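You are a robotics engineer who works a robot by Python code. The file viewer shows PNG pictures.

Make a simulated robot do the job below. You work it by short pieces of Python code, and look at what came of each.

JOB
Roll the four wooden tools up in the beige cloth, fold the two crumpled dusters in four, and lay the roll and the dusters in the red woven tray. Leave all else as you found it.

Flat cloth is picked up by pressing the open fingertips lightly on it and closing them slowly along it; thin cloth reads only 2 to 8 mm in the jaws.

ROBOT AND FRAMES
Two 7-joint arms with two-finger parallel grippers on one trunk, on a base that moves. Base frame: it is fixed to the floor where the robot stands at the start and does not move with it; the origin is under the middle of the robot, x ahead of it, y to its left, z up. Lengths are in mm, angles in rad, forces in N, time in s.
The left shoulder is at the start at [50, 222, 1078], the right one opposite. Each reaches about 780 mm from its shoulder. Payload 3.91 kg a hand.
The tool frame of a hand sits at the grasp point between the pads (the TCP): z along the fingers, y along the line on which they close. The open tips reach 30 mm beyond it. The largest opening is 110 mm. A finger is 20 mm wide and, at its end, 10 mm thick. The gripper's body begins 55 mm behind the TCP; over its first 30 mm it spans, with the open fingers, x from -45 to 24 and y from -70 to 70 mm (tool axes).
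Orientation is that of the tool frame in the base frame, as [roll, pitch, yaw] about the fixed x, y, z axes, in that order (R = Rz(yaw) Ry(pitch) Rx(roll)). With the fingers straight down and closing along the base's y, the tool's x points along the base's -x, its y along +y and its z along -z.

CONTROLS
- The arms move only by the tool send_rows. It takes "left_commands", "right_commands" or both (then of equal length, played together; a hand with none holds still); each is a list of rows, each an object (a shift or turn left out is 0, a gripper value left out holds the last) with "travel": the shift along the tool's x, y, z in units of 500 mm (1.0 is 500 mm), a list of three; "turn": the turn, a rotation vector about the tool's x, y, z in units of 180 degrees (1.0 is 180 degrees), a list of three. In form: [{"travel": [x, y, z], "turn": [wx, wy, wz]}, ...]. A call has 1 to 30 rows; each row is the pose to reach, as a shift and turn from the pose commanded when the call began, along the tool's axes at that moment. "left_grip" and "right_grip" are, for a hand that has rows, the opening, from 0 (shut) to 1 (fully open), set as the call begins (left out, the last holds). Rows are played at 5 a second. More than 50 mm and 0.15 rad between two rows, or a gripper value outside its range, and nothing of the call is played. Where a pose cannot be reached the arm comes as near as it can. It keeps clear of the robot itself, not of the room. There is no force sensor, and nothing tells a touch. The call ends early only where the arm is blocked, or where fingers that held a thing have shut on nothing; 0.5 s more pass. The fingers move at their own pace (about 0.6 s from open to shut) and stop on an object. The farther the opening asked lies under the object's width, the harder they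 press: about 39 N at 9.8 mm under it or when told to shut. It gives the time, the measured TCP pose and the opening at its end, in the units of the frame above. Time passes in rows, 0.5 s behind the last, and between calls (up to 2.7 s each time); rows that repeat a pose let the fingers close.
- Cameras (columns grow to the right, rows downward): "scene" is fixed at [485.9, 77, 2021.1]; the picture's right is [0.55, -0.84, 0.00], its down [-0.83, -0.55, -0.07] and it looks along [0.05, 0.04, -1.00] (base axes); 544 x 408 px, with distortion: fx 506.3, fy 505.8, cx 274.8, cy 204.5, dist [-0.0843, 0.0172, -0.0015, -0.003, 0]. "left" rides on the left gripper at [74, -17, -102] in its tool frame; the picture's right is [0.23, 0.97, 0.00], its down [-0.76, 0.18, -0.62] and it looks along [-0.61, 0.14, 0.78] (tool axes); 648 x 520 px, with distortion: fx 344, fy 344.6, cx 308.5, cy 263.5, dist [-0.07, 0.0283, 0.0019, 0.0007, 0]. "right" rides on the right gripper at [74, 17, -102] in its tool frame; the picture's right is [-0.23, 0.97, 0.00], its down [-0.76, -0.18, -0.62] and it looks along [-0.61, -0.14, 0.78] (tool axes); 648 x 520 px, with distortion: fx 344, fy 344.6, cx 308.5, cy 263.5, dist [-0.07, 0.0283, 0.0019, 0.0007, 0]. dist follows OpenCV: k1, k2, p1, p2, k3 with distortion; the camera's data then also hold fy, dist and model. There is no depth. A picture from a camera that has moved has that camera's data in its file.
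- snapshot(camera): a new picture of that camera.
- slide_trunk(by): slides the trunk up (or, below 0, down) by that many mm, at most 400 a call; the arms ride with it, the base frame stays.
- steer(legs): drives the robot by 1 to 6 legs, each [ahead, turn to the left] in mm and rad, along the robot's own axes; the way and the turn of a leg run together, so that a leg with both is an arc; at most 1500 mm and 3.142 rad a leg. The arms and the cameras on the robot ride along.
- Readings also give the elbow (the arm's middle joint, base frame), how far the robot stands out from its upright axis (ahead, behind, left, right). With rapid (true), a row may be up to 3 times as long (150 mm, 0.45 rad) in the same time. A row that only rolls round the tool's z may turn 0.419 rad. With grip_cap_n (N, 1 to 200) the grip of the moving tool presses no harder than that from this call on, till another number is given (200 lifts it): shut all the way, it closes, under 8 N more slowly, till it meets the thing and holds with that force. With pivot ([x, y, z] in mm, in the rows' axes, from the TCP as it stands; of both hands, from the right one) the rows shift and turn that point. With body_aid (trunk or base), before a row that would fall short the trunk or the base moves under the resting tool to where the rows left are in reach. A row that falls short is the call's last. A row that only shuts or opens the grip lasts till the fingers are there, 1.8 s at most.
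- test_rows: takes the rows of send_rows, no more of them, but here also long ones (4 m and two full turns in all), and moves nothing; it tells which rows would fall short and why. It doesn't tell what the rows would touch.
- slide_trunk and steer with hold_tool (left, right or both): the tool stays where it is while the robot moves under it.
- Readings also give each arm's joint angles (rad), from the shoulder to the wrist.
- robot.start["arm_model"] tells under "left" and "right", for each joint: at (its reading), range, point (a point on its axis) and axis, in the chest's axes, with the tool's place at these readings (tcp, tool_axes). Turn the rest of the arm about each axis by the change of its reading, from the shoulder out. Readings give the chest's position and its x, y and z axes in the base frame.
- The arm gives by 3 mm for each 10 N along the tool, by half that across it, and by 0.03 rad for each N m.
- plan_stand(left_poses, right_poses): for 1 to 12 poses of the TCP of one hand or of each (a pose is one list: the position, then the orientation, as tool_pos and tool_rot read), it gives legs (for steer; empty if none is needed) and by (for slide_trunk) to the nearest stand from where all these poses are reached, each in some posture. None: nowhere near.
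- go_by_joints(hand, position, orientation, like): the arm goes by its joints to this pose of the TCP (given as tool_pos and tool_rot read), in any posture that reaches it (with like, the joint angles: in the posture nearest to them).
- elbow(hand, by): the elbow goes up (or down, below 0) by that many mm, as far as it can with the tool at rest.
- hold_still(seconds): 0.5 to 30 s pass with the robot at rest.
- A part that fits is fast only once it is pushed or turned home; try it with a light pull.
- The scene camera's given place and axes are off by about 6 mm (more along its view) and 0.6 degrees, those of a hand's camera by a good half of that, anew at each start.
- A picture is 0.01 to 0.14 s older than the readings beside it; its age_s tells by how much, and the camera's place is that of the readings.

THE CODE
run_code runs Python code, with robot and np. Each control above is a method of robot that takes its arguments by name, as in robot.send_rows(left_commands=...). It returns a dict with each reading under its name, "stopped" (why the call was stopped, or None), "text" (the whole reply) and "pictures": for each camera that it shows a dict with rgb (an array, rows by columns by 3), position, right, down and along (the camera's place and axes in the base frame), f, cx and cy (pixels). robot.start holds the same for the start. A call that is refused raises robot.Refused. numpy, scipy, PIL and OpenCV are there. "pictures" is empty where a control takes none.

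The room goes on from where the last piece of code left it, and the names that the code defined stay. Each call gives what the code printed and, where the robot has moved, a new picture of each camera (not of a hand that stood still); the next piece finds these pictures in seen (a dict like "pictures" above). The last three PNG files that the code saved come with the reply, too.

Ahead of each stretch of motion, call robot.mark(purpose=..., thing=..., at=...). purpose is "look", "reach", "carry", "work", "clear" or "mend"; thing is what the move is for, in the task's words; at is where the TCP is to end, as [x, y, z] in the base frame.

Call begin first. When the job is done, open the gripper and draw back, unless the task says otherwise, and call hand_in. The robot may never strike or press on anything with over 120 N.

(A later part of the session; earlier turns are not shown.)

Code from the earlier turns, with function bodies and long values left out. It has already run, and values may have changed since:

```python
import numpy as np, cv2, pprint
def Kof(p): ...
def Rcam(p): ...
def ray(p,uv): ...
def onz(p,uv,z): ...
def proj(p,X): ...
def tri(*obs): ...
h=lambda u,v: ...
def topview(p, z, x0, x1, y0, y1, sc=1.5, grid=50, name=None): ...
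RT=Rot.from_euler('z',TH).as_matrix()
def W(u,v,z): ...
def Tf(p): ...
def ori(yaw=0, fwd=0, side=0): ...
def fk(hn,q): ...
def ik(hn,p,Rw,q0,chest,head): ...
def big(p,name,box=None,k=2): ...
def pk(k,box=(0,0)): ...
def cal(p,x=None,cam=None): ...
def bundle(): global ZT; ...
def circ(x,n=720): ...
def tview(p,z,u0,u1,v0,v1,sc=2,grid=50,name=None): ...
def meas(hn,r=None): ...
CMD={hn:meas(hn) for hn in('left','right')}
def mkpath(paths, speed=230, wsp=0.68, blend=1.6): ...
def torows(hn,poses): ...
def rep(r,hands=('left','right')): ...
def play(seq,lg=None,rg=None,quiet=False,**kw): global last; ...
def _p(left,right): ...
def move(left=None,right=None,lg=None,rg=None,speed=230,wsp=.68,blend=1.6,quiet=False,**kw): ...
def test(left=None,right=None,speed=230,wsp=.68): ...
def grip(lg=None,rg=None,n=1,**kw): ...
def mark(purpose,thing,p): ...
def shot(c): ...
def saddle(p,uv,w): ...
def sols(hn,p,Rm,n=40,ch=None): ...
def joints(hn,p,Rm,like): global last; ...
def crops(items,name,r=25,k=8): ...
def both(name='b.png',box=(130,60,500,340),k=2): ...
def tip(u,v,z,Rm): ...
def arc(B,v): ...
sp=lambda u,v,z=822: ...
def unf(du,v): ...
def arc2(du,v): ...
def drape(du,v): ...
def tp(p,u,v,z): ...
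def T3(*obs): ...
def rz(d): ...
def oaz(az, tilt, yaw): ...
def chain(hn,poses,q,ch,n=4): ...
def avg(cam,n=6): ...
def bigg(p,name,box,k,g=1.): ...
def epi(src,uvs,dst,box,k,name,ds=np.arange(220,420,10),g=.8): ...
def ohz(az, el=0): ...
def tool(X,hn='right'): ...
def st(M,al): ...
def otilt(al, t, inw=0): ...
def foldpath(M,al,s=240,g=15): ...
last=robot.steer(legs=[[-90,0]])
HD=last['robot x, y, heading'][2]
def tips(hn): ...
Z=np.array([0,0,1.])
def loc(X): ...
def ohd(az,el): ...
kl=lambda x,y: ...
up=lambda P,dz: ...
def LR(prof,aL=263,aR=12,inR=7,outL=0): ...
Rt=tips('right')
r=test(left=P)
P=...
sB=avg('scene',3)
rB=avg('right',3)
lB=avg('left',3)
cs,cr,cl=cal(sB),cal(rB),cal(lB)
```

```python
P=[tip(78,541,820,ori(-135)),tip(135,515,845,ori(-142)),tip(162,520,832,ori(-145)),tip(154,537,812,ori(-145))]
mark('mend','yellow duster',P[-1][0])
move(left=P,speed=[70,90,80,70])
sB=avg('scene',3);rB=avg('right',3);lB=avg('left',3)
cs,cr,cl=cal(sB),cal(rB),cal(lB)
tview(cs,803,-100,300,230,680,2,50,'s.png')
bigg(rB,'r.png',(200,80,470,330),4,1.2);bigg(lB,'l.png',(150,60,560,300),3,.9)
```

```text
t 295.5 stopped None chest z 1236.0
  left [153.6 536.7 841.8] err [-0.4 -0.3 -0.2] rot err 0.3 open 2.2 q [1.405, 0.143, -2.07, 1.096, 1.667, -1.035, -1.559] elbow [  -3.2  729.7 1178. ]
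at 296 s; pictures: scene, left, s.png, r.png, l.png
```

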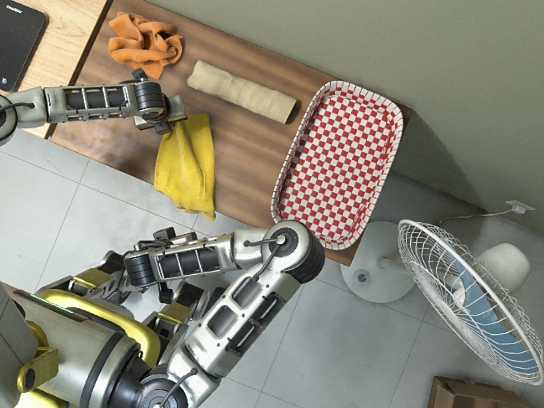

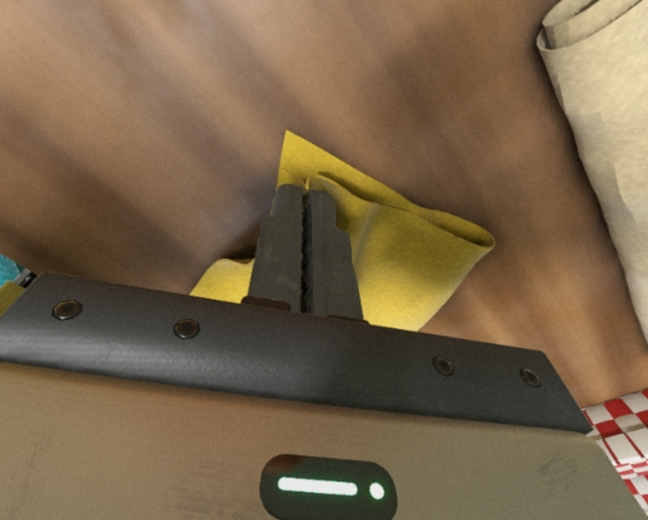

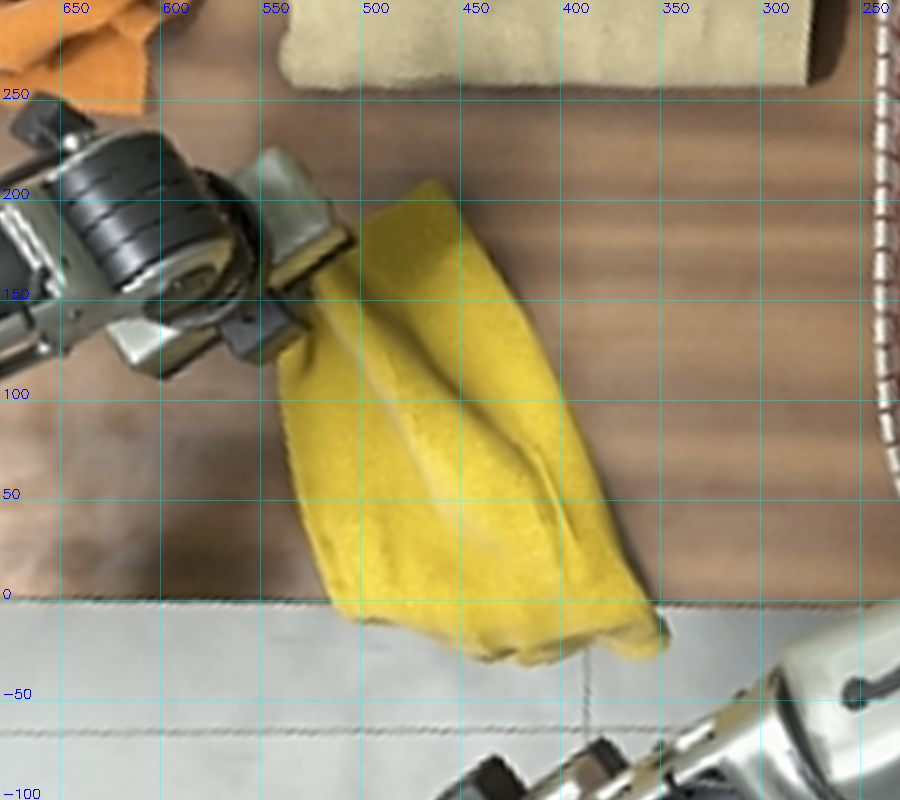

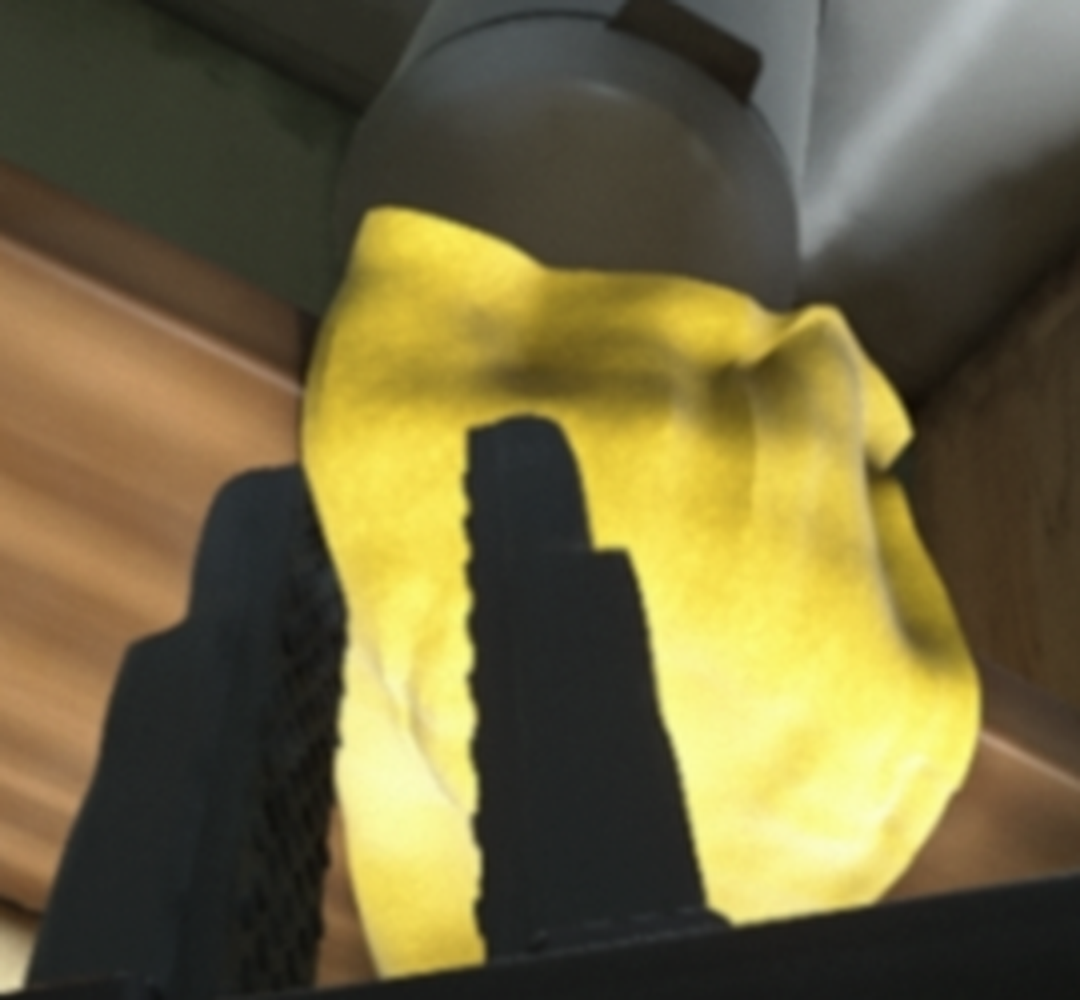

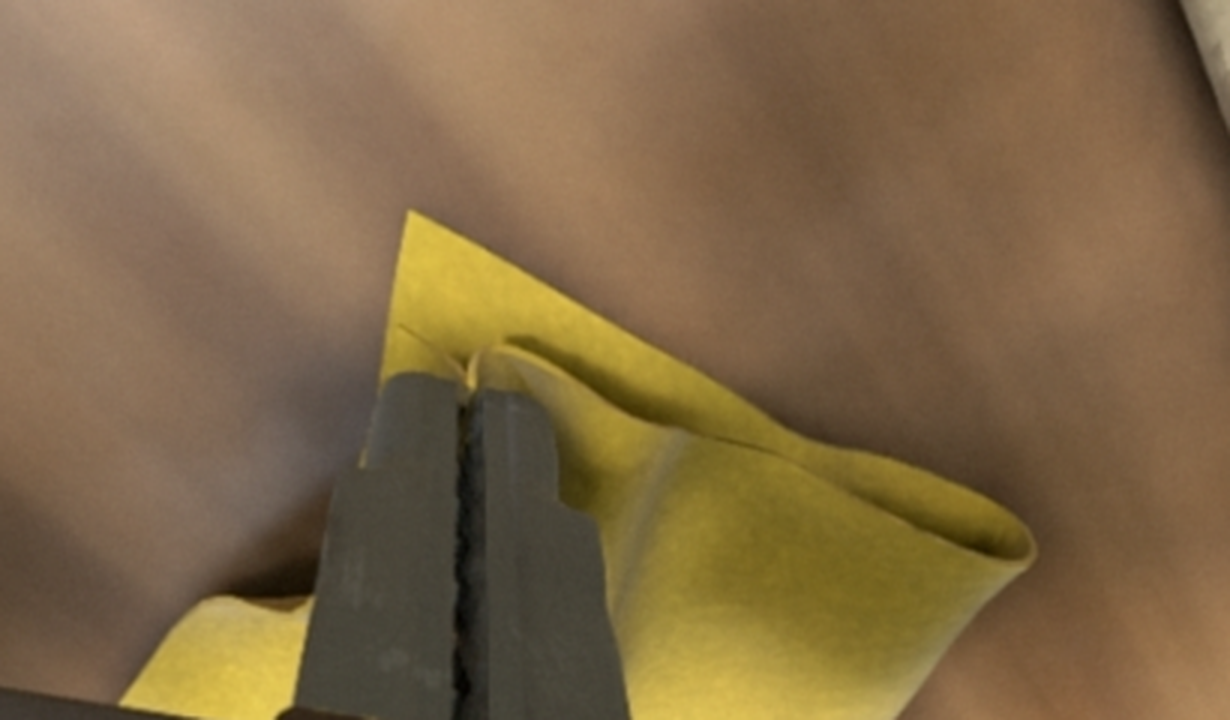

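```python
P=[tip(185,580,860,ori(-145)),tip(205,650,900,ori(-140)),tip(208,712,915,ori(-135))]
r=test(left=P)
if 'every row is in reach' in r['text']:
    mark('mend','yellow duster',P[-1][0])
    move(left=P,speed=110)
    sB=avg('scene',3);rB=avg('right',3);lB=avg('left',3)
    cs,cr,cl=cal(sB),cal(rB),cal(lB)
    tview(cs,803,-100,330,300,800,2,50,'s.png')
    bigg(rB,'r.png',(250,80,648,330),3,1.2);bigg(lB,'l.png',(150,60,560,340),3,.9)
```

```text
7 rows: every row is in reach
t 298.4 stopped None chest z 1232.7
  left [207.9 712.4 945.2] err [-0.1  0.4  0.2] rot err 0.3 open 2.2 q [1.616, 0.536, -2.021, 1.155, 1.789, -1.203, -1.784] elbow [ -29.8  840.7 1236. ]
at 299 s; pictures: scene, left, s.png, r.png, l.png
```

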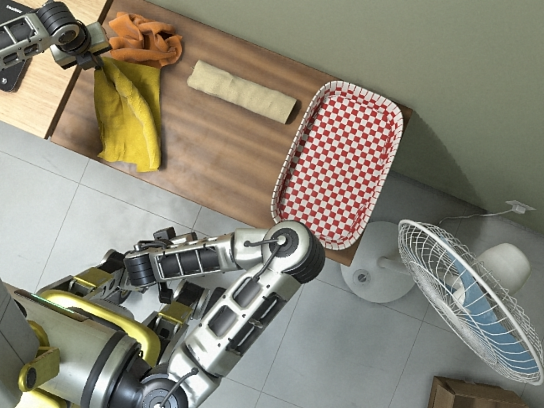

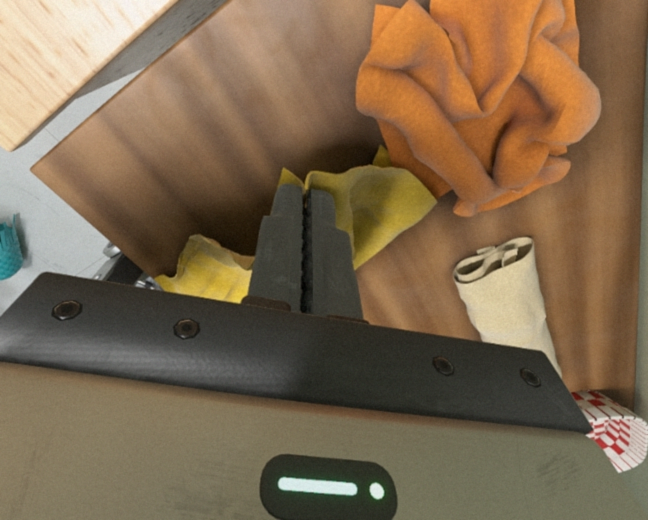

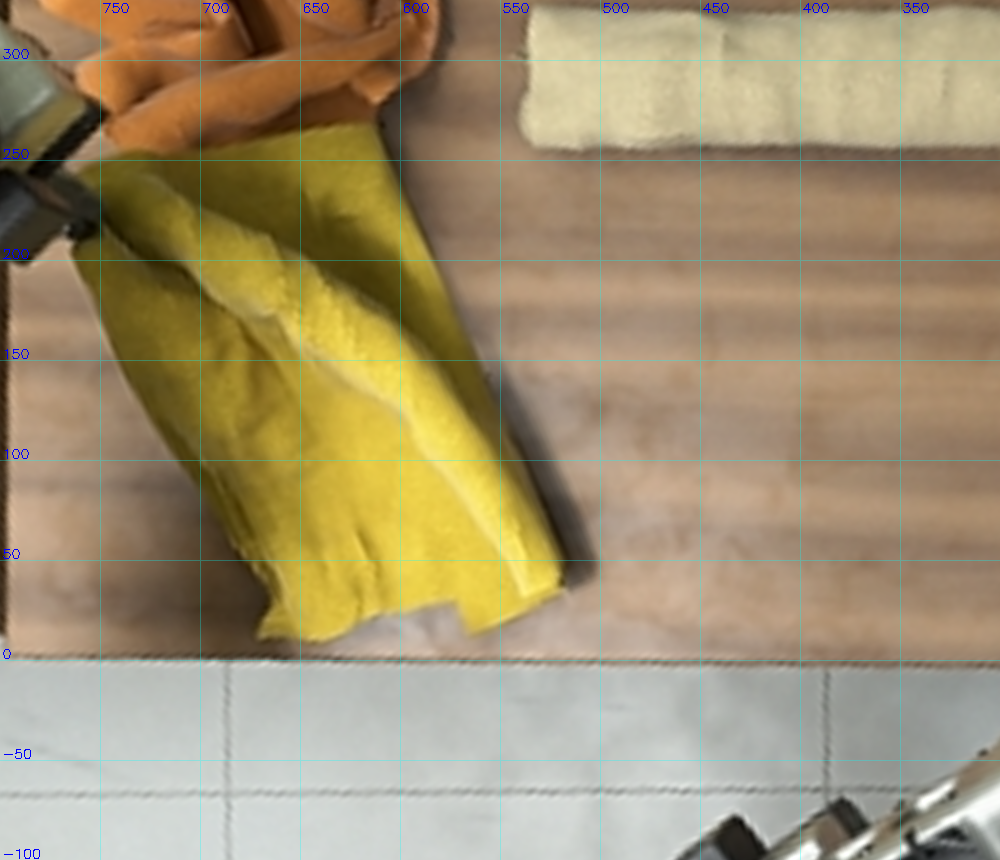

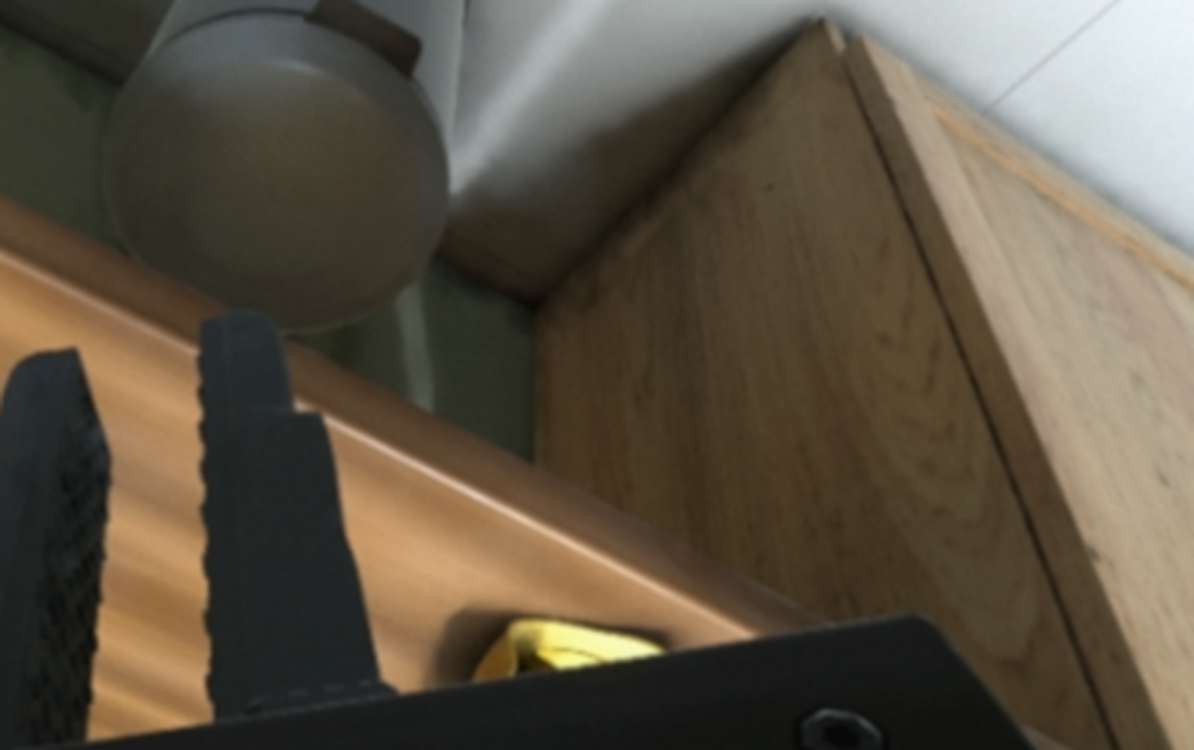

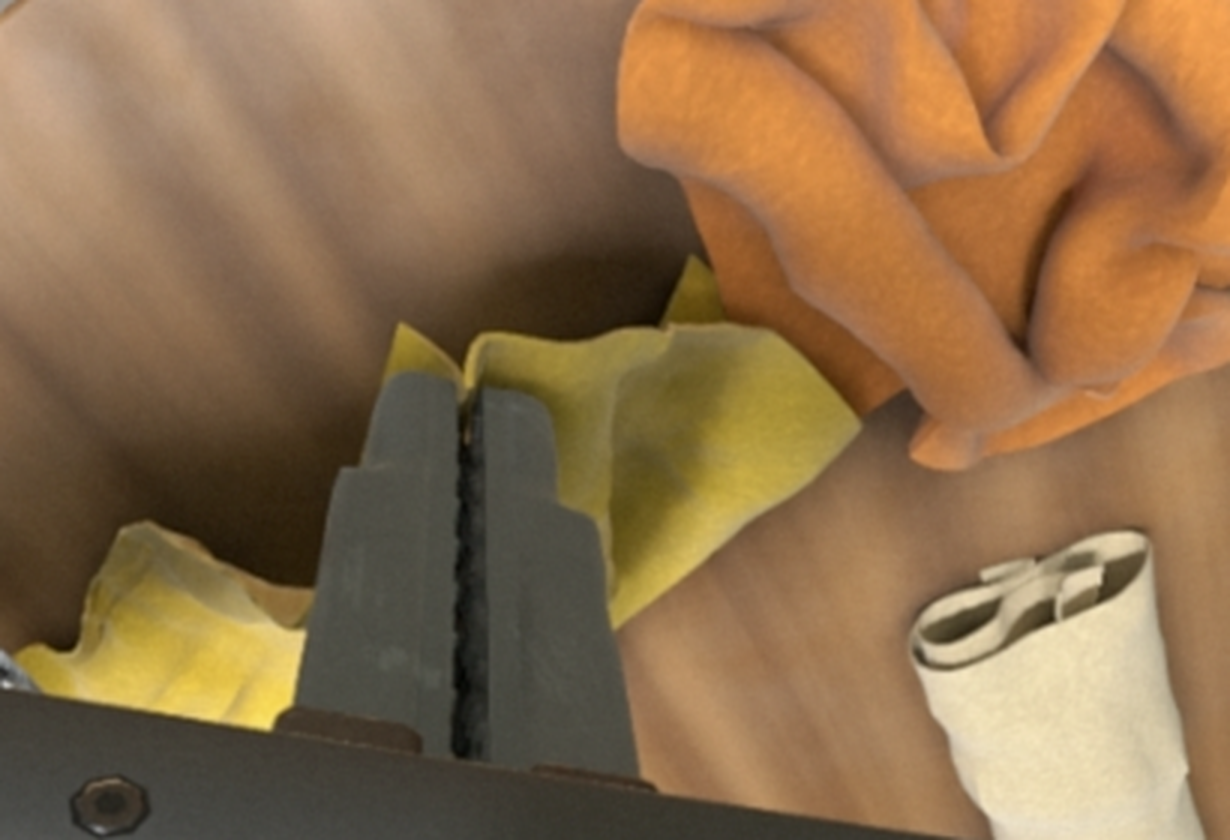

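```python
qL=np.array(last['left_joint angles']);qR=np.array(last['right_joint angles']);CH=np.array(last['chest position'],float)
for yw in(10,20,-170):
    P=[tip(-20,500,890,ori(yw if yw>0 else -250)),tip(27,647,850,ori(yw)),tip(27,647,800,ori(yw))]
    print(yw,chain('right',P,qR,CH,8));r=test(right=P)
def ikbest(hn,P,q,ch): 
    q,e,el=ik(hn,P[0],P[1],np.array(q),ch,HD);q,e,el=ik(hn,P[0],P[1],q,ch,HD);return round(e,1),q.round(2).tolist(),Tf(el).round().tolist()
for fw in(0,60,90):
  ch=CH+RT@np.array([fw,0,0.])
  for al_ in(70,90):
    _,a_,n_=st((0,0),al_);Cn=np.array([120,402,0.]);print('fwd',fw,'alpha',al_)
    oL=otilt(al_,0,0);oR=oL@rz(179)
    print(' lay L',ikbest('left',tip(*(Cn+125*a_-78*n_+935*Z),otilt(al_,10)),qL,ch));print(' lay R',ikbest('right',tip(*(Cn-125*a_-78*n_+935*Z),otilt(al_,10)@rz(179)),[1.7,.6,-2,2,1.3,-1.1,0],ch))
    for s_,nm in((120,'pick'),(-125,'put')):
        print(' ',nm,'L',ikbest('left',tip(*(Cn+s_*a_+45*n_+801*Z),otilt(al_+90,0,-14)),qL,ch),'\n      R',ikbest('right',tip(*(Cn+s_*a_-40*n_+801*Z),otilt(al_+270,0,-14)),[1.7,.6,-2,2,1.3,-1.1,-1],ch))
```

```text
10 (np.float64(0.0), [1.14, -0.37, -1.84, 0.89, 1.32, -1.25, 1.18], array([ -50.8,  386.2, 1116.2]), array([  27.,  647., 1020.]))
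11 rows: every row is in reach
20 (np.float64(0.0), [1.14, -0.37, -1.84, 0.89, 1.32, -1.25, 1.0], array([ -50.8,  386.2, 1116.2]), array([  27.,  647., 1020.]))
10 rows: every row is in reach
-170 (np.float64(0.0), [1.14, -0.37, -1.83, 0.89, 1.31, -1.25, -1.96], array([ -50.9,  386.2, 1115.9]), array([  27.,  647., 1020.]))
23 rows: every row is in reach
fwd 0 alpha 70
 lay L (np.float64(0.0), [1.61, 0.05, -1.99, 0.95, 1.76, -1.11, -1.04], [4.0, 700.0, 1235.0])
 lay R (np.float64(0.0), [1.7, 0.75, -2.02, 1.7, 1.44, -1.16, -0.26], [-66.0, 70.0, 1254.0])
  pick L (np.float64(0.0), [1.06, 0.39, -1.61, 1.52, 0.9, -1.17, 0.91], [-49.0, 800.0, 1093.0]) 
      R (np.float64(29.1), [1.19, -0.3, -1.64, 0.14, 1.65, -1.29, -2.38], [-37.0, 366.0, 1127.0])
  put L (np.float64(0.0), [1.07, -0.32, -1.79, 1.07, 0.94, -1.22, 1.22], [-54.0, 592.0, 1097.0]) 
      R (np.float64(0.0), [1.29, 0.57, -1.86, 1.18, 1.73, -1.21, -2.23], [-47.0, 114.0, 1154.0])
fwd 0 alpha 90
 lay L (np.float64(0.0), [1.67, 0.19, -2.02, 1.27, 1.64, -1.1, -0.49], [0.0, 745.0, 1254.0])
 lay R (np.float64(0.0), [1.64, 0.65, -1.95, 1.47, 1.53, -1.12, -0.74], [-46.0, 96.0, 1242.0])
  pick L (np.float64(0.0), [0.89, 0.36, -1.48, 1.66, 0.69, -1.41, 1.32], [-72.0, 792.0, 1055.0]) 
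      R (np.float64(18.2), [1.16, -0.37, -1.58, 0.14, 1.5, -1.36, -2.62], [-47.0, 387.0, 1125.0])
  put L (np.float64(24.7), [0.96, -0.37, -1.57, 0.89, 0.73, -1.26, 1.37], [-74.0, 578.0, 1077.0]) 
      R (np.float64(0.0), [1.26, 0.36, -1.8, 0.82, 1.7, -1.34, -2.69], [-25.0, 173.0, 1140.0])
fwd 60 alpha 70
 lay L (np.float64(0.0), [1.66, 0.17, -1.99, 1.33, 1.63, -1.08, -0.76], [61.0, 738.0, 1252.0])
 lay R (np.float64(0.0), [1.75, 0.86, -2.07, 1.96, 1.35, -1.17, -0.09], [-30.0, 45.0, 1260.0])
  pick L (np.float64(0.0), [0.9, 0.46, -1.51, 1.75, 0.73, -1.31, 1.01], [-18.0, 819.0, 1062.0]) 
      R (np.float64(0.0), [1.19, -0.14, -1.73, 0.54, 1.68, -1.32, -2.14], [35.0, 321.0, 1122.0])
  put L (np.float64(0.0), [0.9, -0.28, -1.69, 1.27, 0.69, -1.4, 1.31], [-17.0, 604.0, 1056.0]) 
      R (np.float64(0.0), [1.34, 0.71, -1.98, 1.5, 1.67, -1.11, -2.05], [-5.0, 80.0, 1171.0])
fwd 60 alpha 90
 lay L (np.float64(0.0), [1.67, 0.3, -1.97, 1.58, 1.49, -1.15, -0.26], [54.0, 775.0, 1255.0])
 lay R (np.float64(0.0), [1.71, 0.77, -2.03, 1.76, 1.44, -1.11, -0.55], [-9.0, 67.0, 1255.0])
  pick L (np.float64(0.0), [0.71, 0.4, -1.4, 1.86, 0.53, -1.55, 1.38], [-48.0, 802.0, 1022.0]) 
      R (np.float64(0.0), [1.21, -0.14, -1.8, 0.71, 1.65, -1.34, -2.28], [36.0, 322.0, 1124.0])
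  put L (np.float64(14.3), [0.86, -0.37, -1.57, 1.05, 0.62, -1.4, 1.48], [-30.0, 578.0, 1057.0]) 
      R (np.float64(0.0), [1.31, 0.55, -1.92, 1.25, 1.68, -1.23, -2.46], [19.0, 121.0, 1159.0])
fwd 90 alpha 70
 lay L (np.float64(0.0), [1.67, 0.22, -1.98, 1.49, 1.56, -1.09, -0.64], [89.0, 752.0, 1254.0])
 lay R (np.float64(0.0), [1.76, 0.92, -2.09, 2.09, 1.3, -1.19, -0.01], [-11.0, 35.0, 1260.0])
  pick L (np.float64(0.0), [0.82, 0.48, -1.48, 1.86, 0.65, -1.37, 1.05], [-4.0, 826.0, 1048.0]) 
      R (np.float64(0.0), [1.22, -0.01, -1.79, 0.85, 1.68, -1.26, -1.95], [73.0, 283.0, 1126.0])
  put L (np.float64(0.0), [0.81, -0.27, -1.67, 1.35, 0.6, -1.48, 1.34], [-2.0, 606.0, 1038.0]) 
      R (np.float64(0.0), [1.37, 0.76, -2.04, 1.64, 1.62, -1.06, -1.96], [16.0, 67.0, 1178.0])
fwd 90 alpha 90
 lay L (np.float64(0.0), [1.65, 0.34, -1.94, 1.71, 1.42, -1.19, -0.15], [81.0, 787.0, 1249.0])
 lay R (np.float64(0.0), [1.74, 0.82, -2.06, 1.9, 1.39, -1.11, -0.47], [10.0, 55.0, 1259.0])
  pick L (np.float64(0.0), [0.62, 0.41, -1.38, 1.94, 0.45, -1.61, 1.39], [-38.0, 804.0, 1007.0]) 
      R (np.float64(0.0), [1.23, -0.06, -1.84, 0.95, 1.65, -1.3, -2.13], [72.0, 297.0, 1128.0])
  put L (np.float64(11.3), [0.8, -0.37, -1.57, 1.12, 0.56, -1.46, 1.53], [-11.0, 578.0, 1045.0]) 
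      R (np.float64(0.0), [1.34, 0.61, -1.97, 1.41, 1.65, -1.19, -2.36], [41.0, 104.0, 1168.0])
at 299 s; pictures: scene
```

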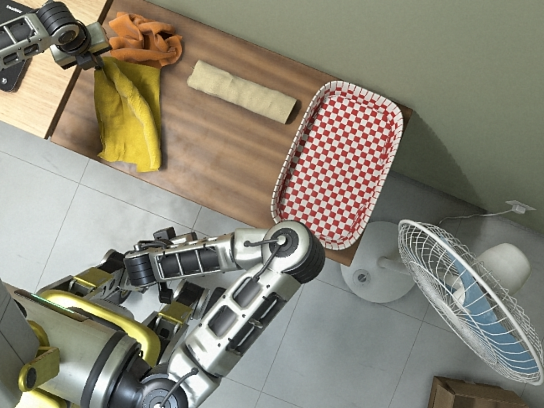

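```python
P=[tip(-20,500,890,ori(22)),tip(25,635,860,ori(12)),tip(28,647,828,ori(12))]
mark('mend','yellow duster',P[-1][0])
move(right=P,rg=27,speed=[200,180,110])
rB=avg('right',4);cr0=cr;cr=cal(rB);sB2=avg('scene',3)
bigg(rB,'r.png',(150,40,480,300),4,1.1)
bigg(sB,'s.png',(85,125,150,185),14,1.)
```

```text
t 301.5 stopped None chest z 1232.4
  right [ 28.  646.3 857.7] err [-0.  -0.7 -0.3] rot err 0.2 open 26.9 q [1.239, -0.353, -1.857, 0.974, 1.396, -1.265, 1.187] elbow [ -38.7  381.2 1138. ]
at 301 s; pictures: scene, right, r.png, s.png
```

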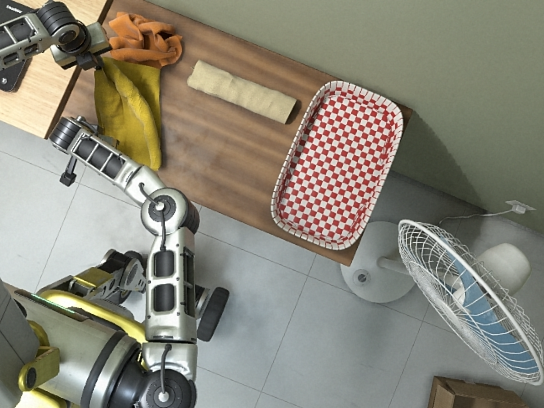

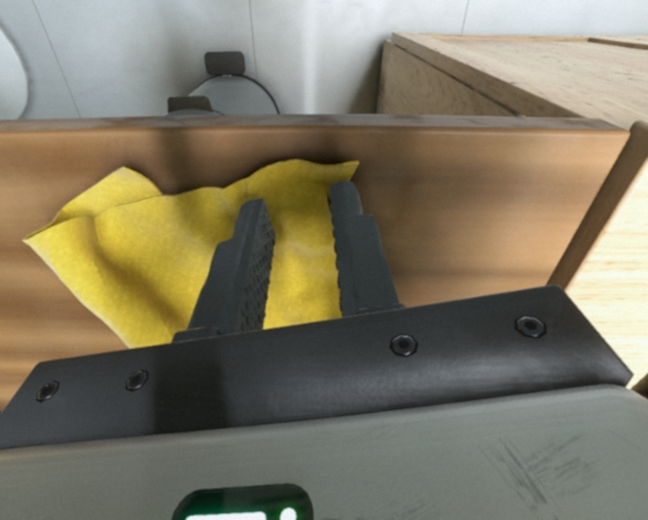

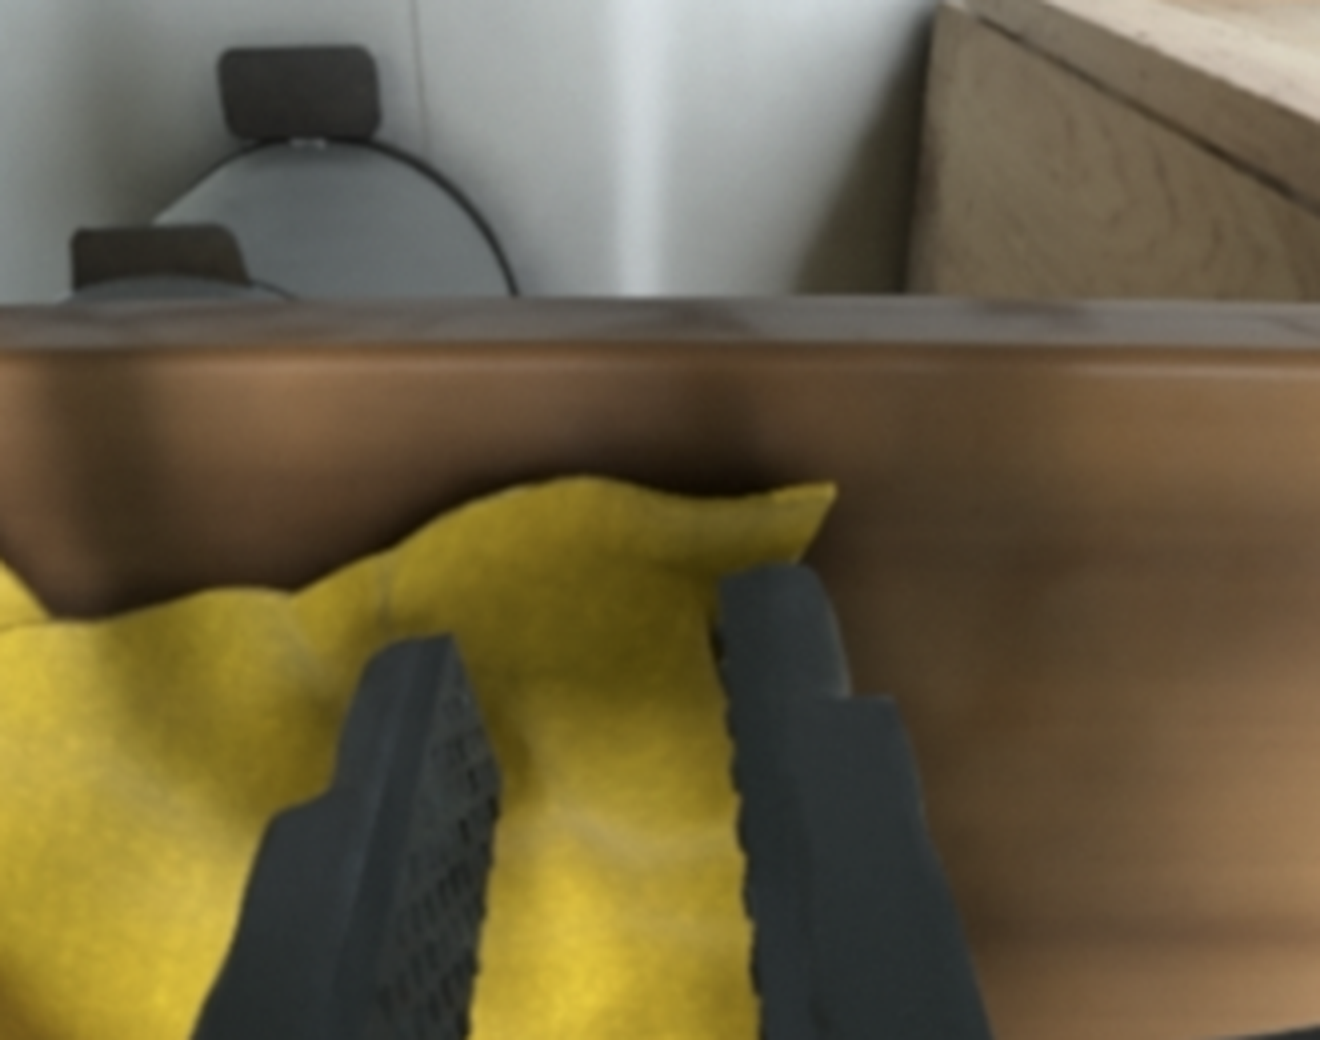

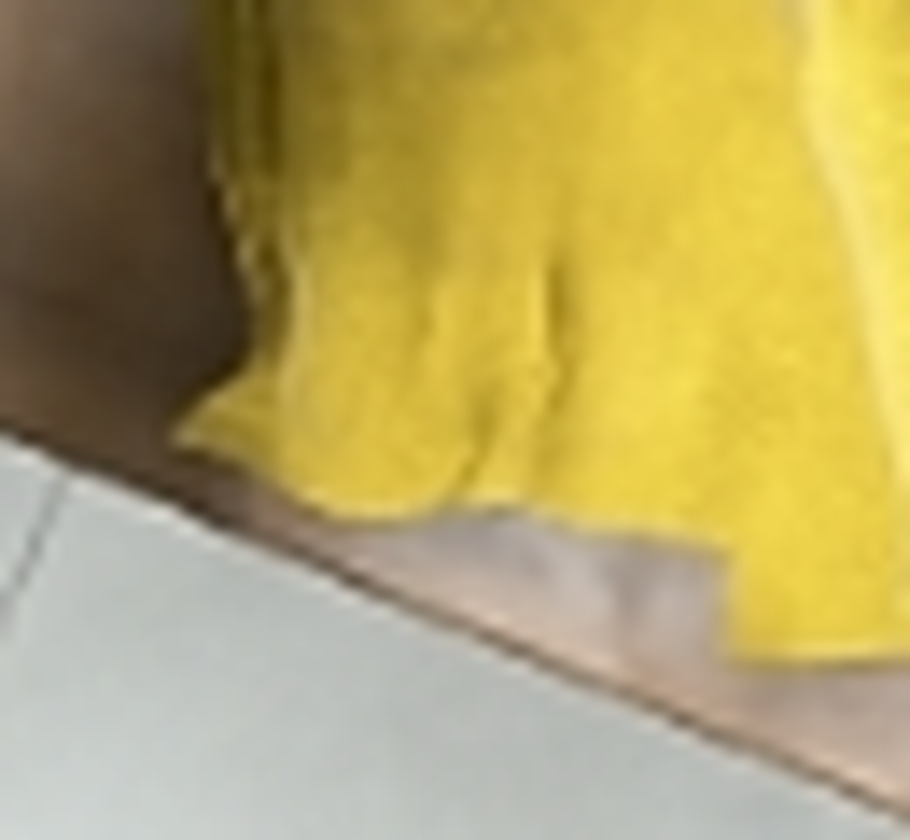

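```python
kr=pk(4,(150,40));ks=pk(14,(85,125))
for nm,o in dict(C=[(cr,kr(836,484)),(cs,ks(172,440))],hump=[(cr,kr(585,476)),(cs,ks(370,520))],notch=[(cr,kr(52,617)),(cs,ks(725,550))],longedge=[(cr,kr(712,625)),(cs,ks(252,370))]).items():
    print(nm,end=' ');X=T3(*o);print('   tool',tool(X))
for z in(803,810,818): print(z,tool(Tf(onz(cr,kr(712,625),z))),tool(Tf(onz(cr,kr(797,562),z))))
```

```text
C [ 11.8 670.8 808.1] [1.6, 1.6]
   tool [10.6 27.4 19.6]
hump [ 14.4 640.2 792.4] [4.4, 4.4]
   tool [14.5 -3.  35.3]
notch [ 30.8 574.4 800.9] [1.0, 1.0]
   tool [ 12.3 -70.9  26.9]
longedge [ 27.3 658.4 814.5] [0.3, 0.3]
   tool [-1.9 12.  13.2]
803 [-7.7 11.2 24.7] [-1.6 22.8 24.7]
810 [-4.  11.6 17.7] [ 1.8 22.7 17.7]
818 [ 0.2 12.1  9.7] [ 5.7 22.6  9.7]
at 301 s; pictures: none, as the robot has not moved
```

```python
p,Rm=CMD['right'];t_=Tf(p+Rm@np.array([-1,-8,30.]));print(t_)
mark('mend','yellow duster',tip(t_[0],t_[1],800.8,Rm)[0])
move(right=[tip(t_[0],t_[1],815,Rm),tip(t_[0],t_[1],805,Rm),tip(t_[0],t_[1],800.8,Rm)],speed=[80,60,25],blend=1.)
grip(rg=0,grip_cap_n=7)
rB=avg('right',2);bigg(rB,'r0.png',(150,40,480,300),3,1.1)
grip(rg=0,grip_cap_n=22)
rB=avg('right',2);bigg(rB,'r.png',(150,40,480,300),3,1.1)
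```

```text
[ 30.6 639.4 828. ]
t 302.5 stopped None chest z 1232.5
  right [ 30.7 638.5 831.6] err [ 0.1 -0.9  0.8] rot err 0.2 open 26.9 q [1.183, -0.347, -1.88, 0.923, 1.368, -1.223, 1.152] elbow [ -44.2  379.2 1123. ]
t 304.2 stopped None chest z 1232.4
  right [ 30.6 638.7 831.7] err [-0.1 -0.7  0.9] rot err 0.3 open 1.8 q [1.183, -0.347, -1.88, 0.927, 1.365, -1.225, 1.159] elbow [ -44.2  379.2 1123. ]
t 304.8 stopped None chest z 1232.4
  right [ 30.6 638.7 831.7] err [-0.1 -0.7  0.9] rot err 0.3 open 1.8 q [1.183, -0.347, -1.88, 0.927, 1.365, -1.225, 1.159] elbow [ -44.2  379.2 1123. ]
at 305 s; pictures: scene, right, r0.png, r.png
```

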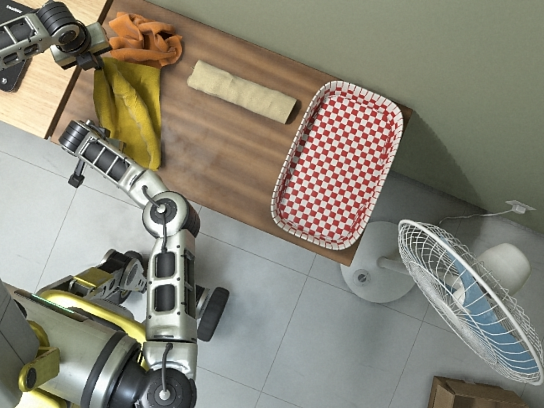

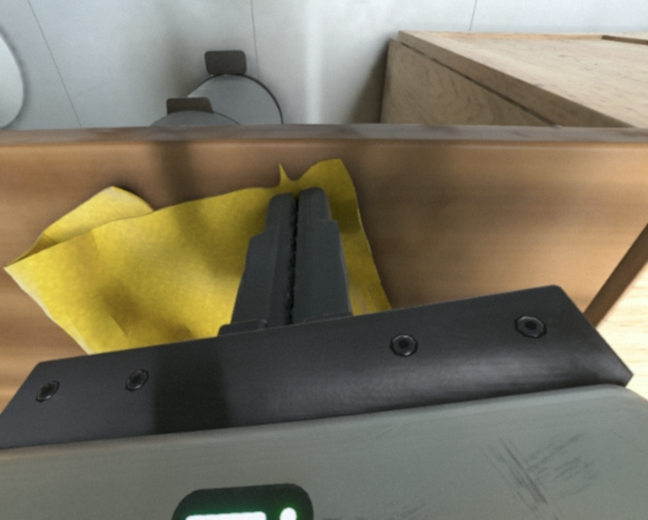

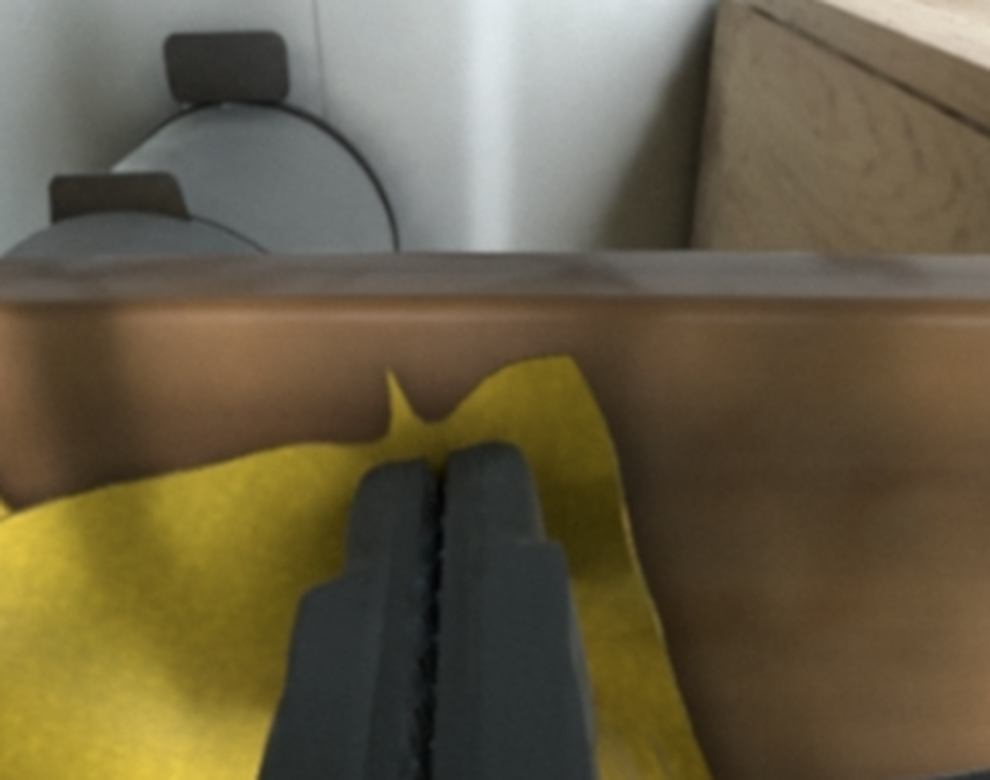

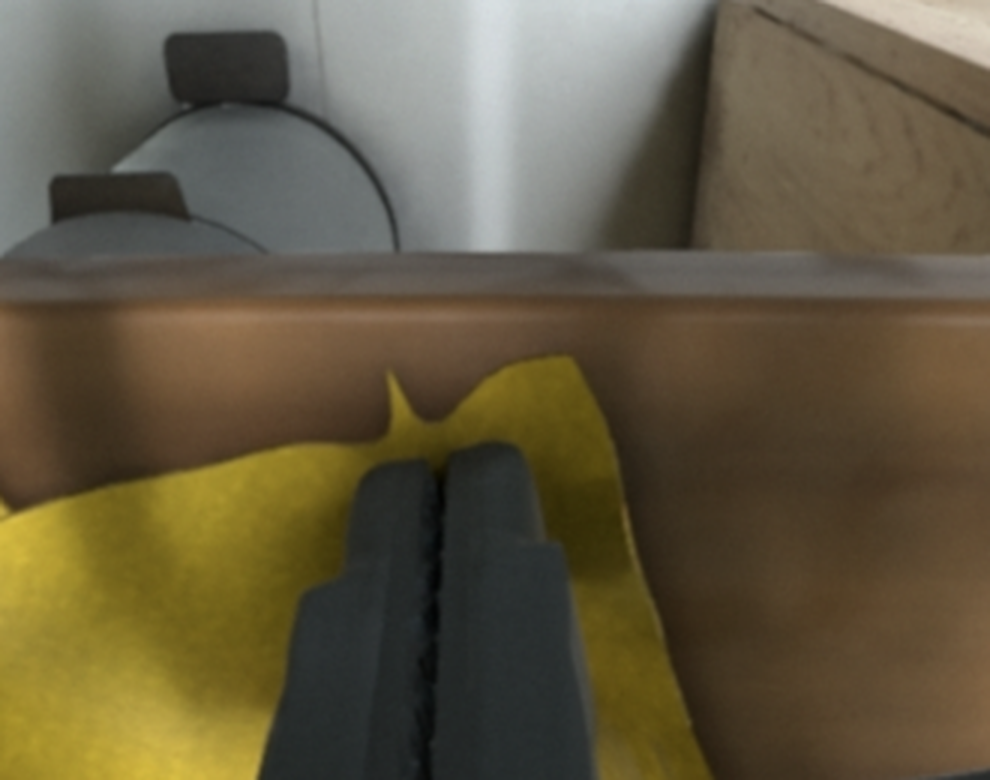

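```python
al=70;_,a,n=st((0,0),al);Cn=np.array([130,402,0.]);M=Cn-137*a
L0,R0=tips('left'),tips('right')
def pair(c,az,dist,zl,zr,tl=0,tr=0):
    a_=np.array([np.cos(np.radians(az)),np.sin(np.radians(az)),0]);h=np.sqrt(dist**2-(zl-zr)**2)/2
    return tip(*(np.r_[c,zl]+h*a_),otilt(az,tl)),tip(*(np.r_[c,zr]-h*a_),otilt(az,tr)@rz(179.9))
c_end=(Cn+90*n)[:2]
W_=[pair((120,670),28,225,940,860),pair((105,600),45,232,1040,1020),pair(c_end,70,238,1090,1090)]
Lp=[w[0] for w in W_];Rp=[w[1] for w in W_]
r=test(left=Lp,right=Rp)
if 'every row is in reach' in r['text']:
    mark('work','yellow duster',Lp[-1][0])
    move(left=Lp,right=Rp,speed=[130,190,170])
    for i in range(10): shot('left')
    sB=avg('scene',3);rB=avg('right',3);lB=avg('left',3)
    bigg(rB,'r.png',(150,0,450,260),3,.9)
    bigg(sB,'s.png',(90,70,260,240),6,.9)
    bigg(lB,'l.png',(150,0,450,260),3,.9)
```

```text
13 rows: every row is in reach
t 308.5 stopped None chest z 1232.6
  left [  84.5  542.8 1119.7] err [-1.6 -1.8 -0.3] rot err 0.3 open 2.2 q [2.061, 0.38, -1.939, 1.684, 2.016, -1.365, -0.747] elbow [ -41.   798.1 1360. ]
  right [   5.2  320.7 1120.2] err [ 0.4 -0.3  0.2] rot err 0.2 open 1.8 q [1.761, 0.852, -1.499, 2.145, 1.792, -1.679, 0.084] elbow [ -88.2   49.6 1274. ]
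at 309 s; pictures: scene, right, left, r.png, s.png, l.png
```

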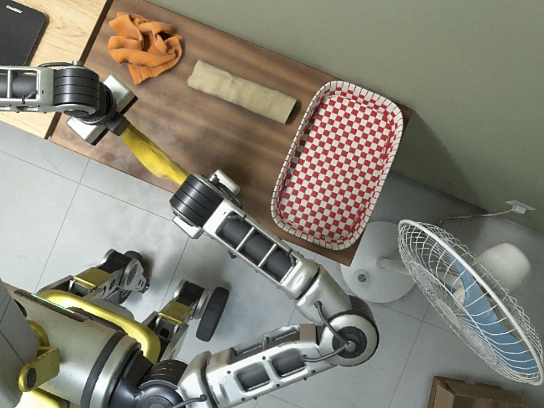

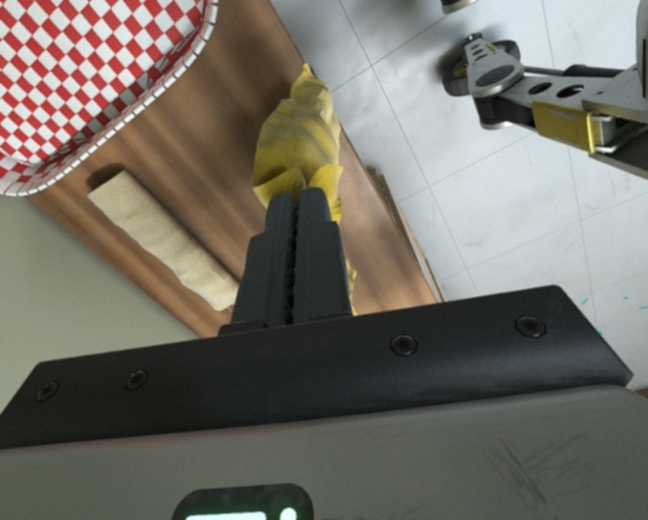

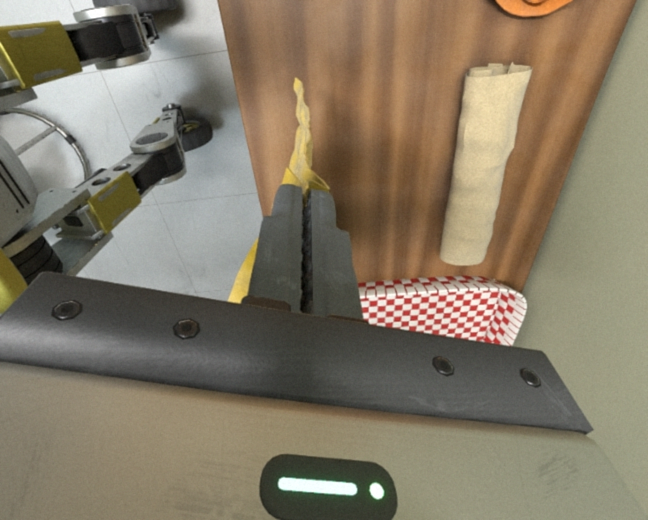

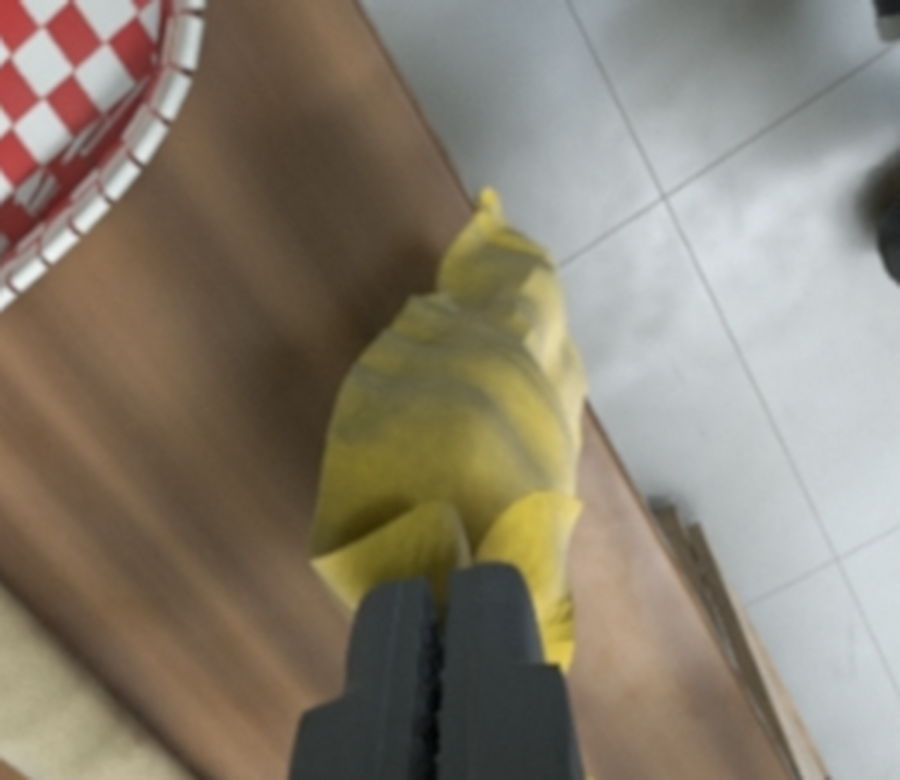

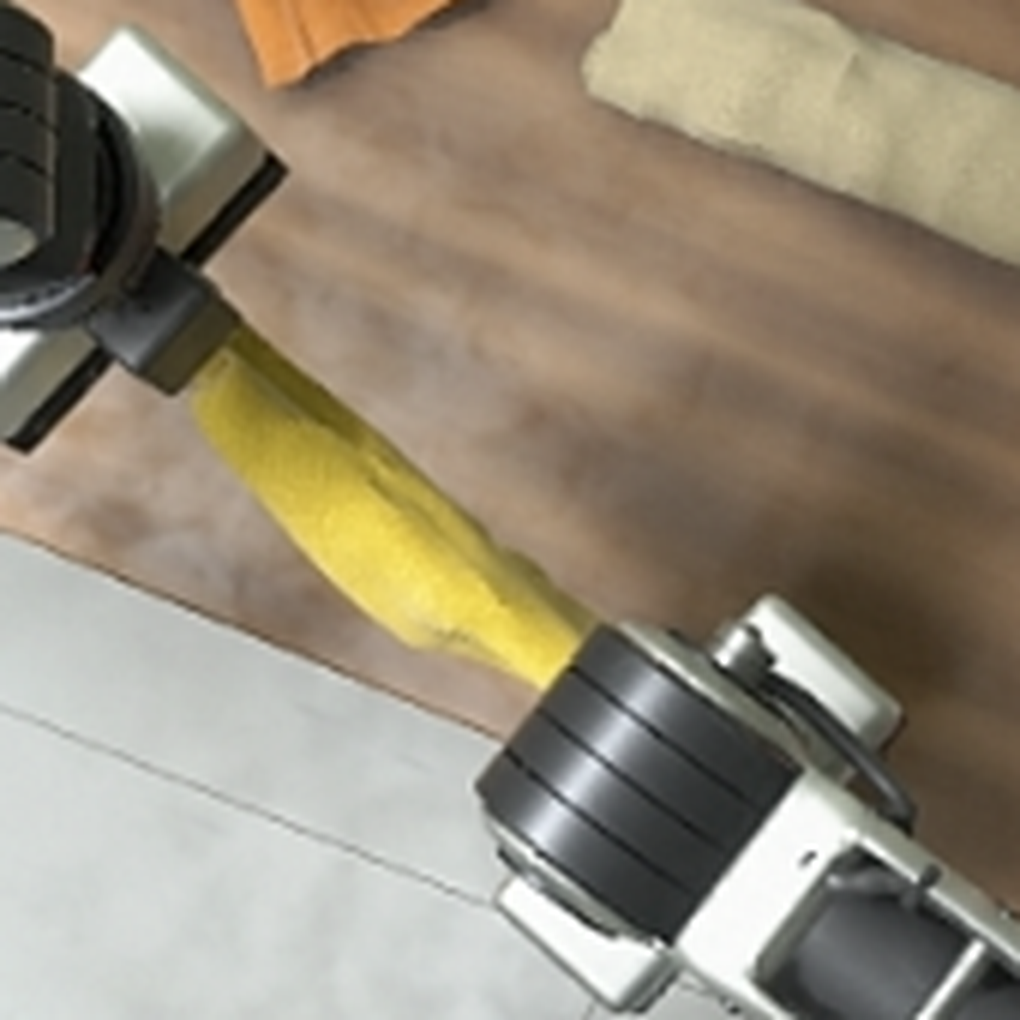

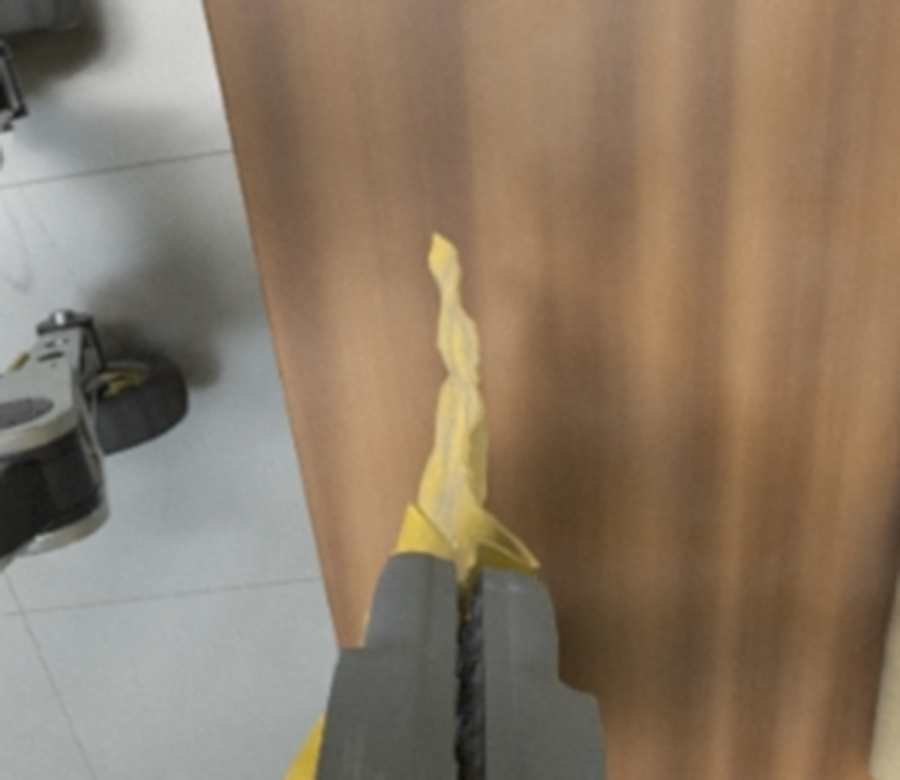

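```python
def LR(prof,aL,aR):
    Lp=[tip(*(M+aL*a+y*n+z*Z),otilt(al,t)) for y,z,t in prof]
    Rp=[tip(*(M+aR*a+y*n+z*Z),otilt(al,t)@rz(179.9)) for y,z,t in prof]
    return Lp,Rp
Lp,Rp=LR([(80,1050,0),(12,995,2),(-80,922,8)],257,17)
r=test(left=Lp,right=Rp)
if 'every row is in reach' in r['text']:
    mark('work','yellow duster',Lp[-1][0])
    move(left=Lp,right=Rp,speed=130)
    sB=avg('scene',3);rB=avg('right',3);lB=avg('left',3);cs,cr,cl=cal(sB),cal(rB),cal(lB)
    bigg(rB,'r.png',(0,0,648,330),2,.9)
    tview(cs,803,-50,300,230,680,2,50,'s.png')
    bigg(lB,'l.png',(0,0,648,330),2,.9)
```

```text
7 rows: every row is in reach
t 312.6 stopped None chest z 1234.6
  left [240.5 485.7 952.3] err [-1.8 -3.1  0.6] rot err 0.8 open 2.2 q [1.553, -0.056, -2.012, 0.737, 1.85, -1.138, -1.155] elbow [   1.5  669.8 1221. ]
  right [160.2 263.3 953. ] err [-0.  -0.   1.3] rot err 0.5 open 1.8 q [1.445, 0.744, -1.696, 1.578, 1.344, -1.314, -0.349] elbow [ -64.3   73.5 1203. ]
at 313 s; pictures: scene, right, left, r.png, s.png, l.png
```

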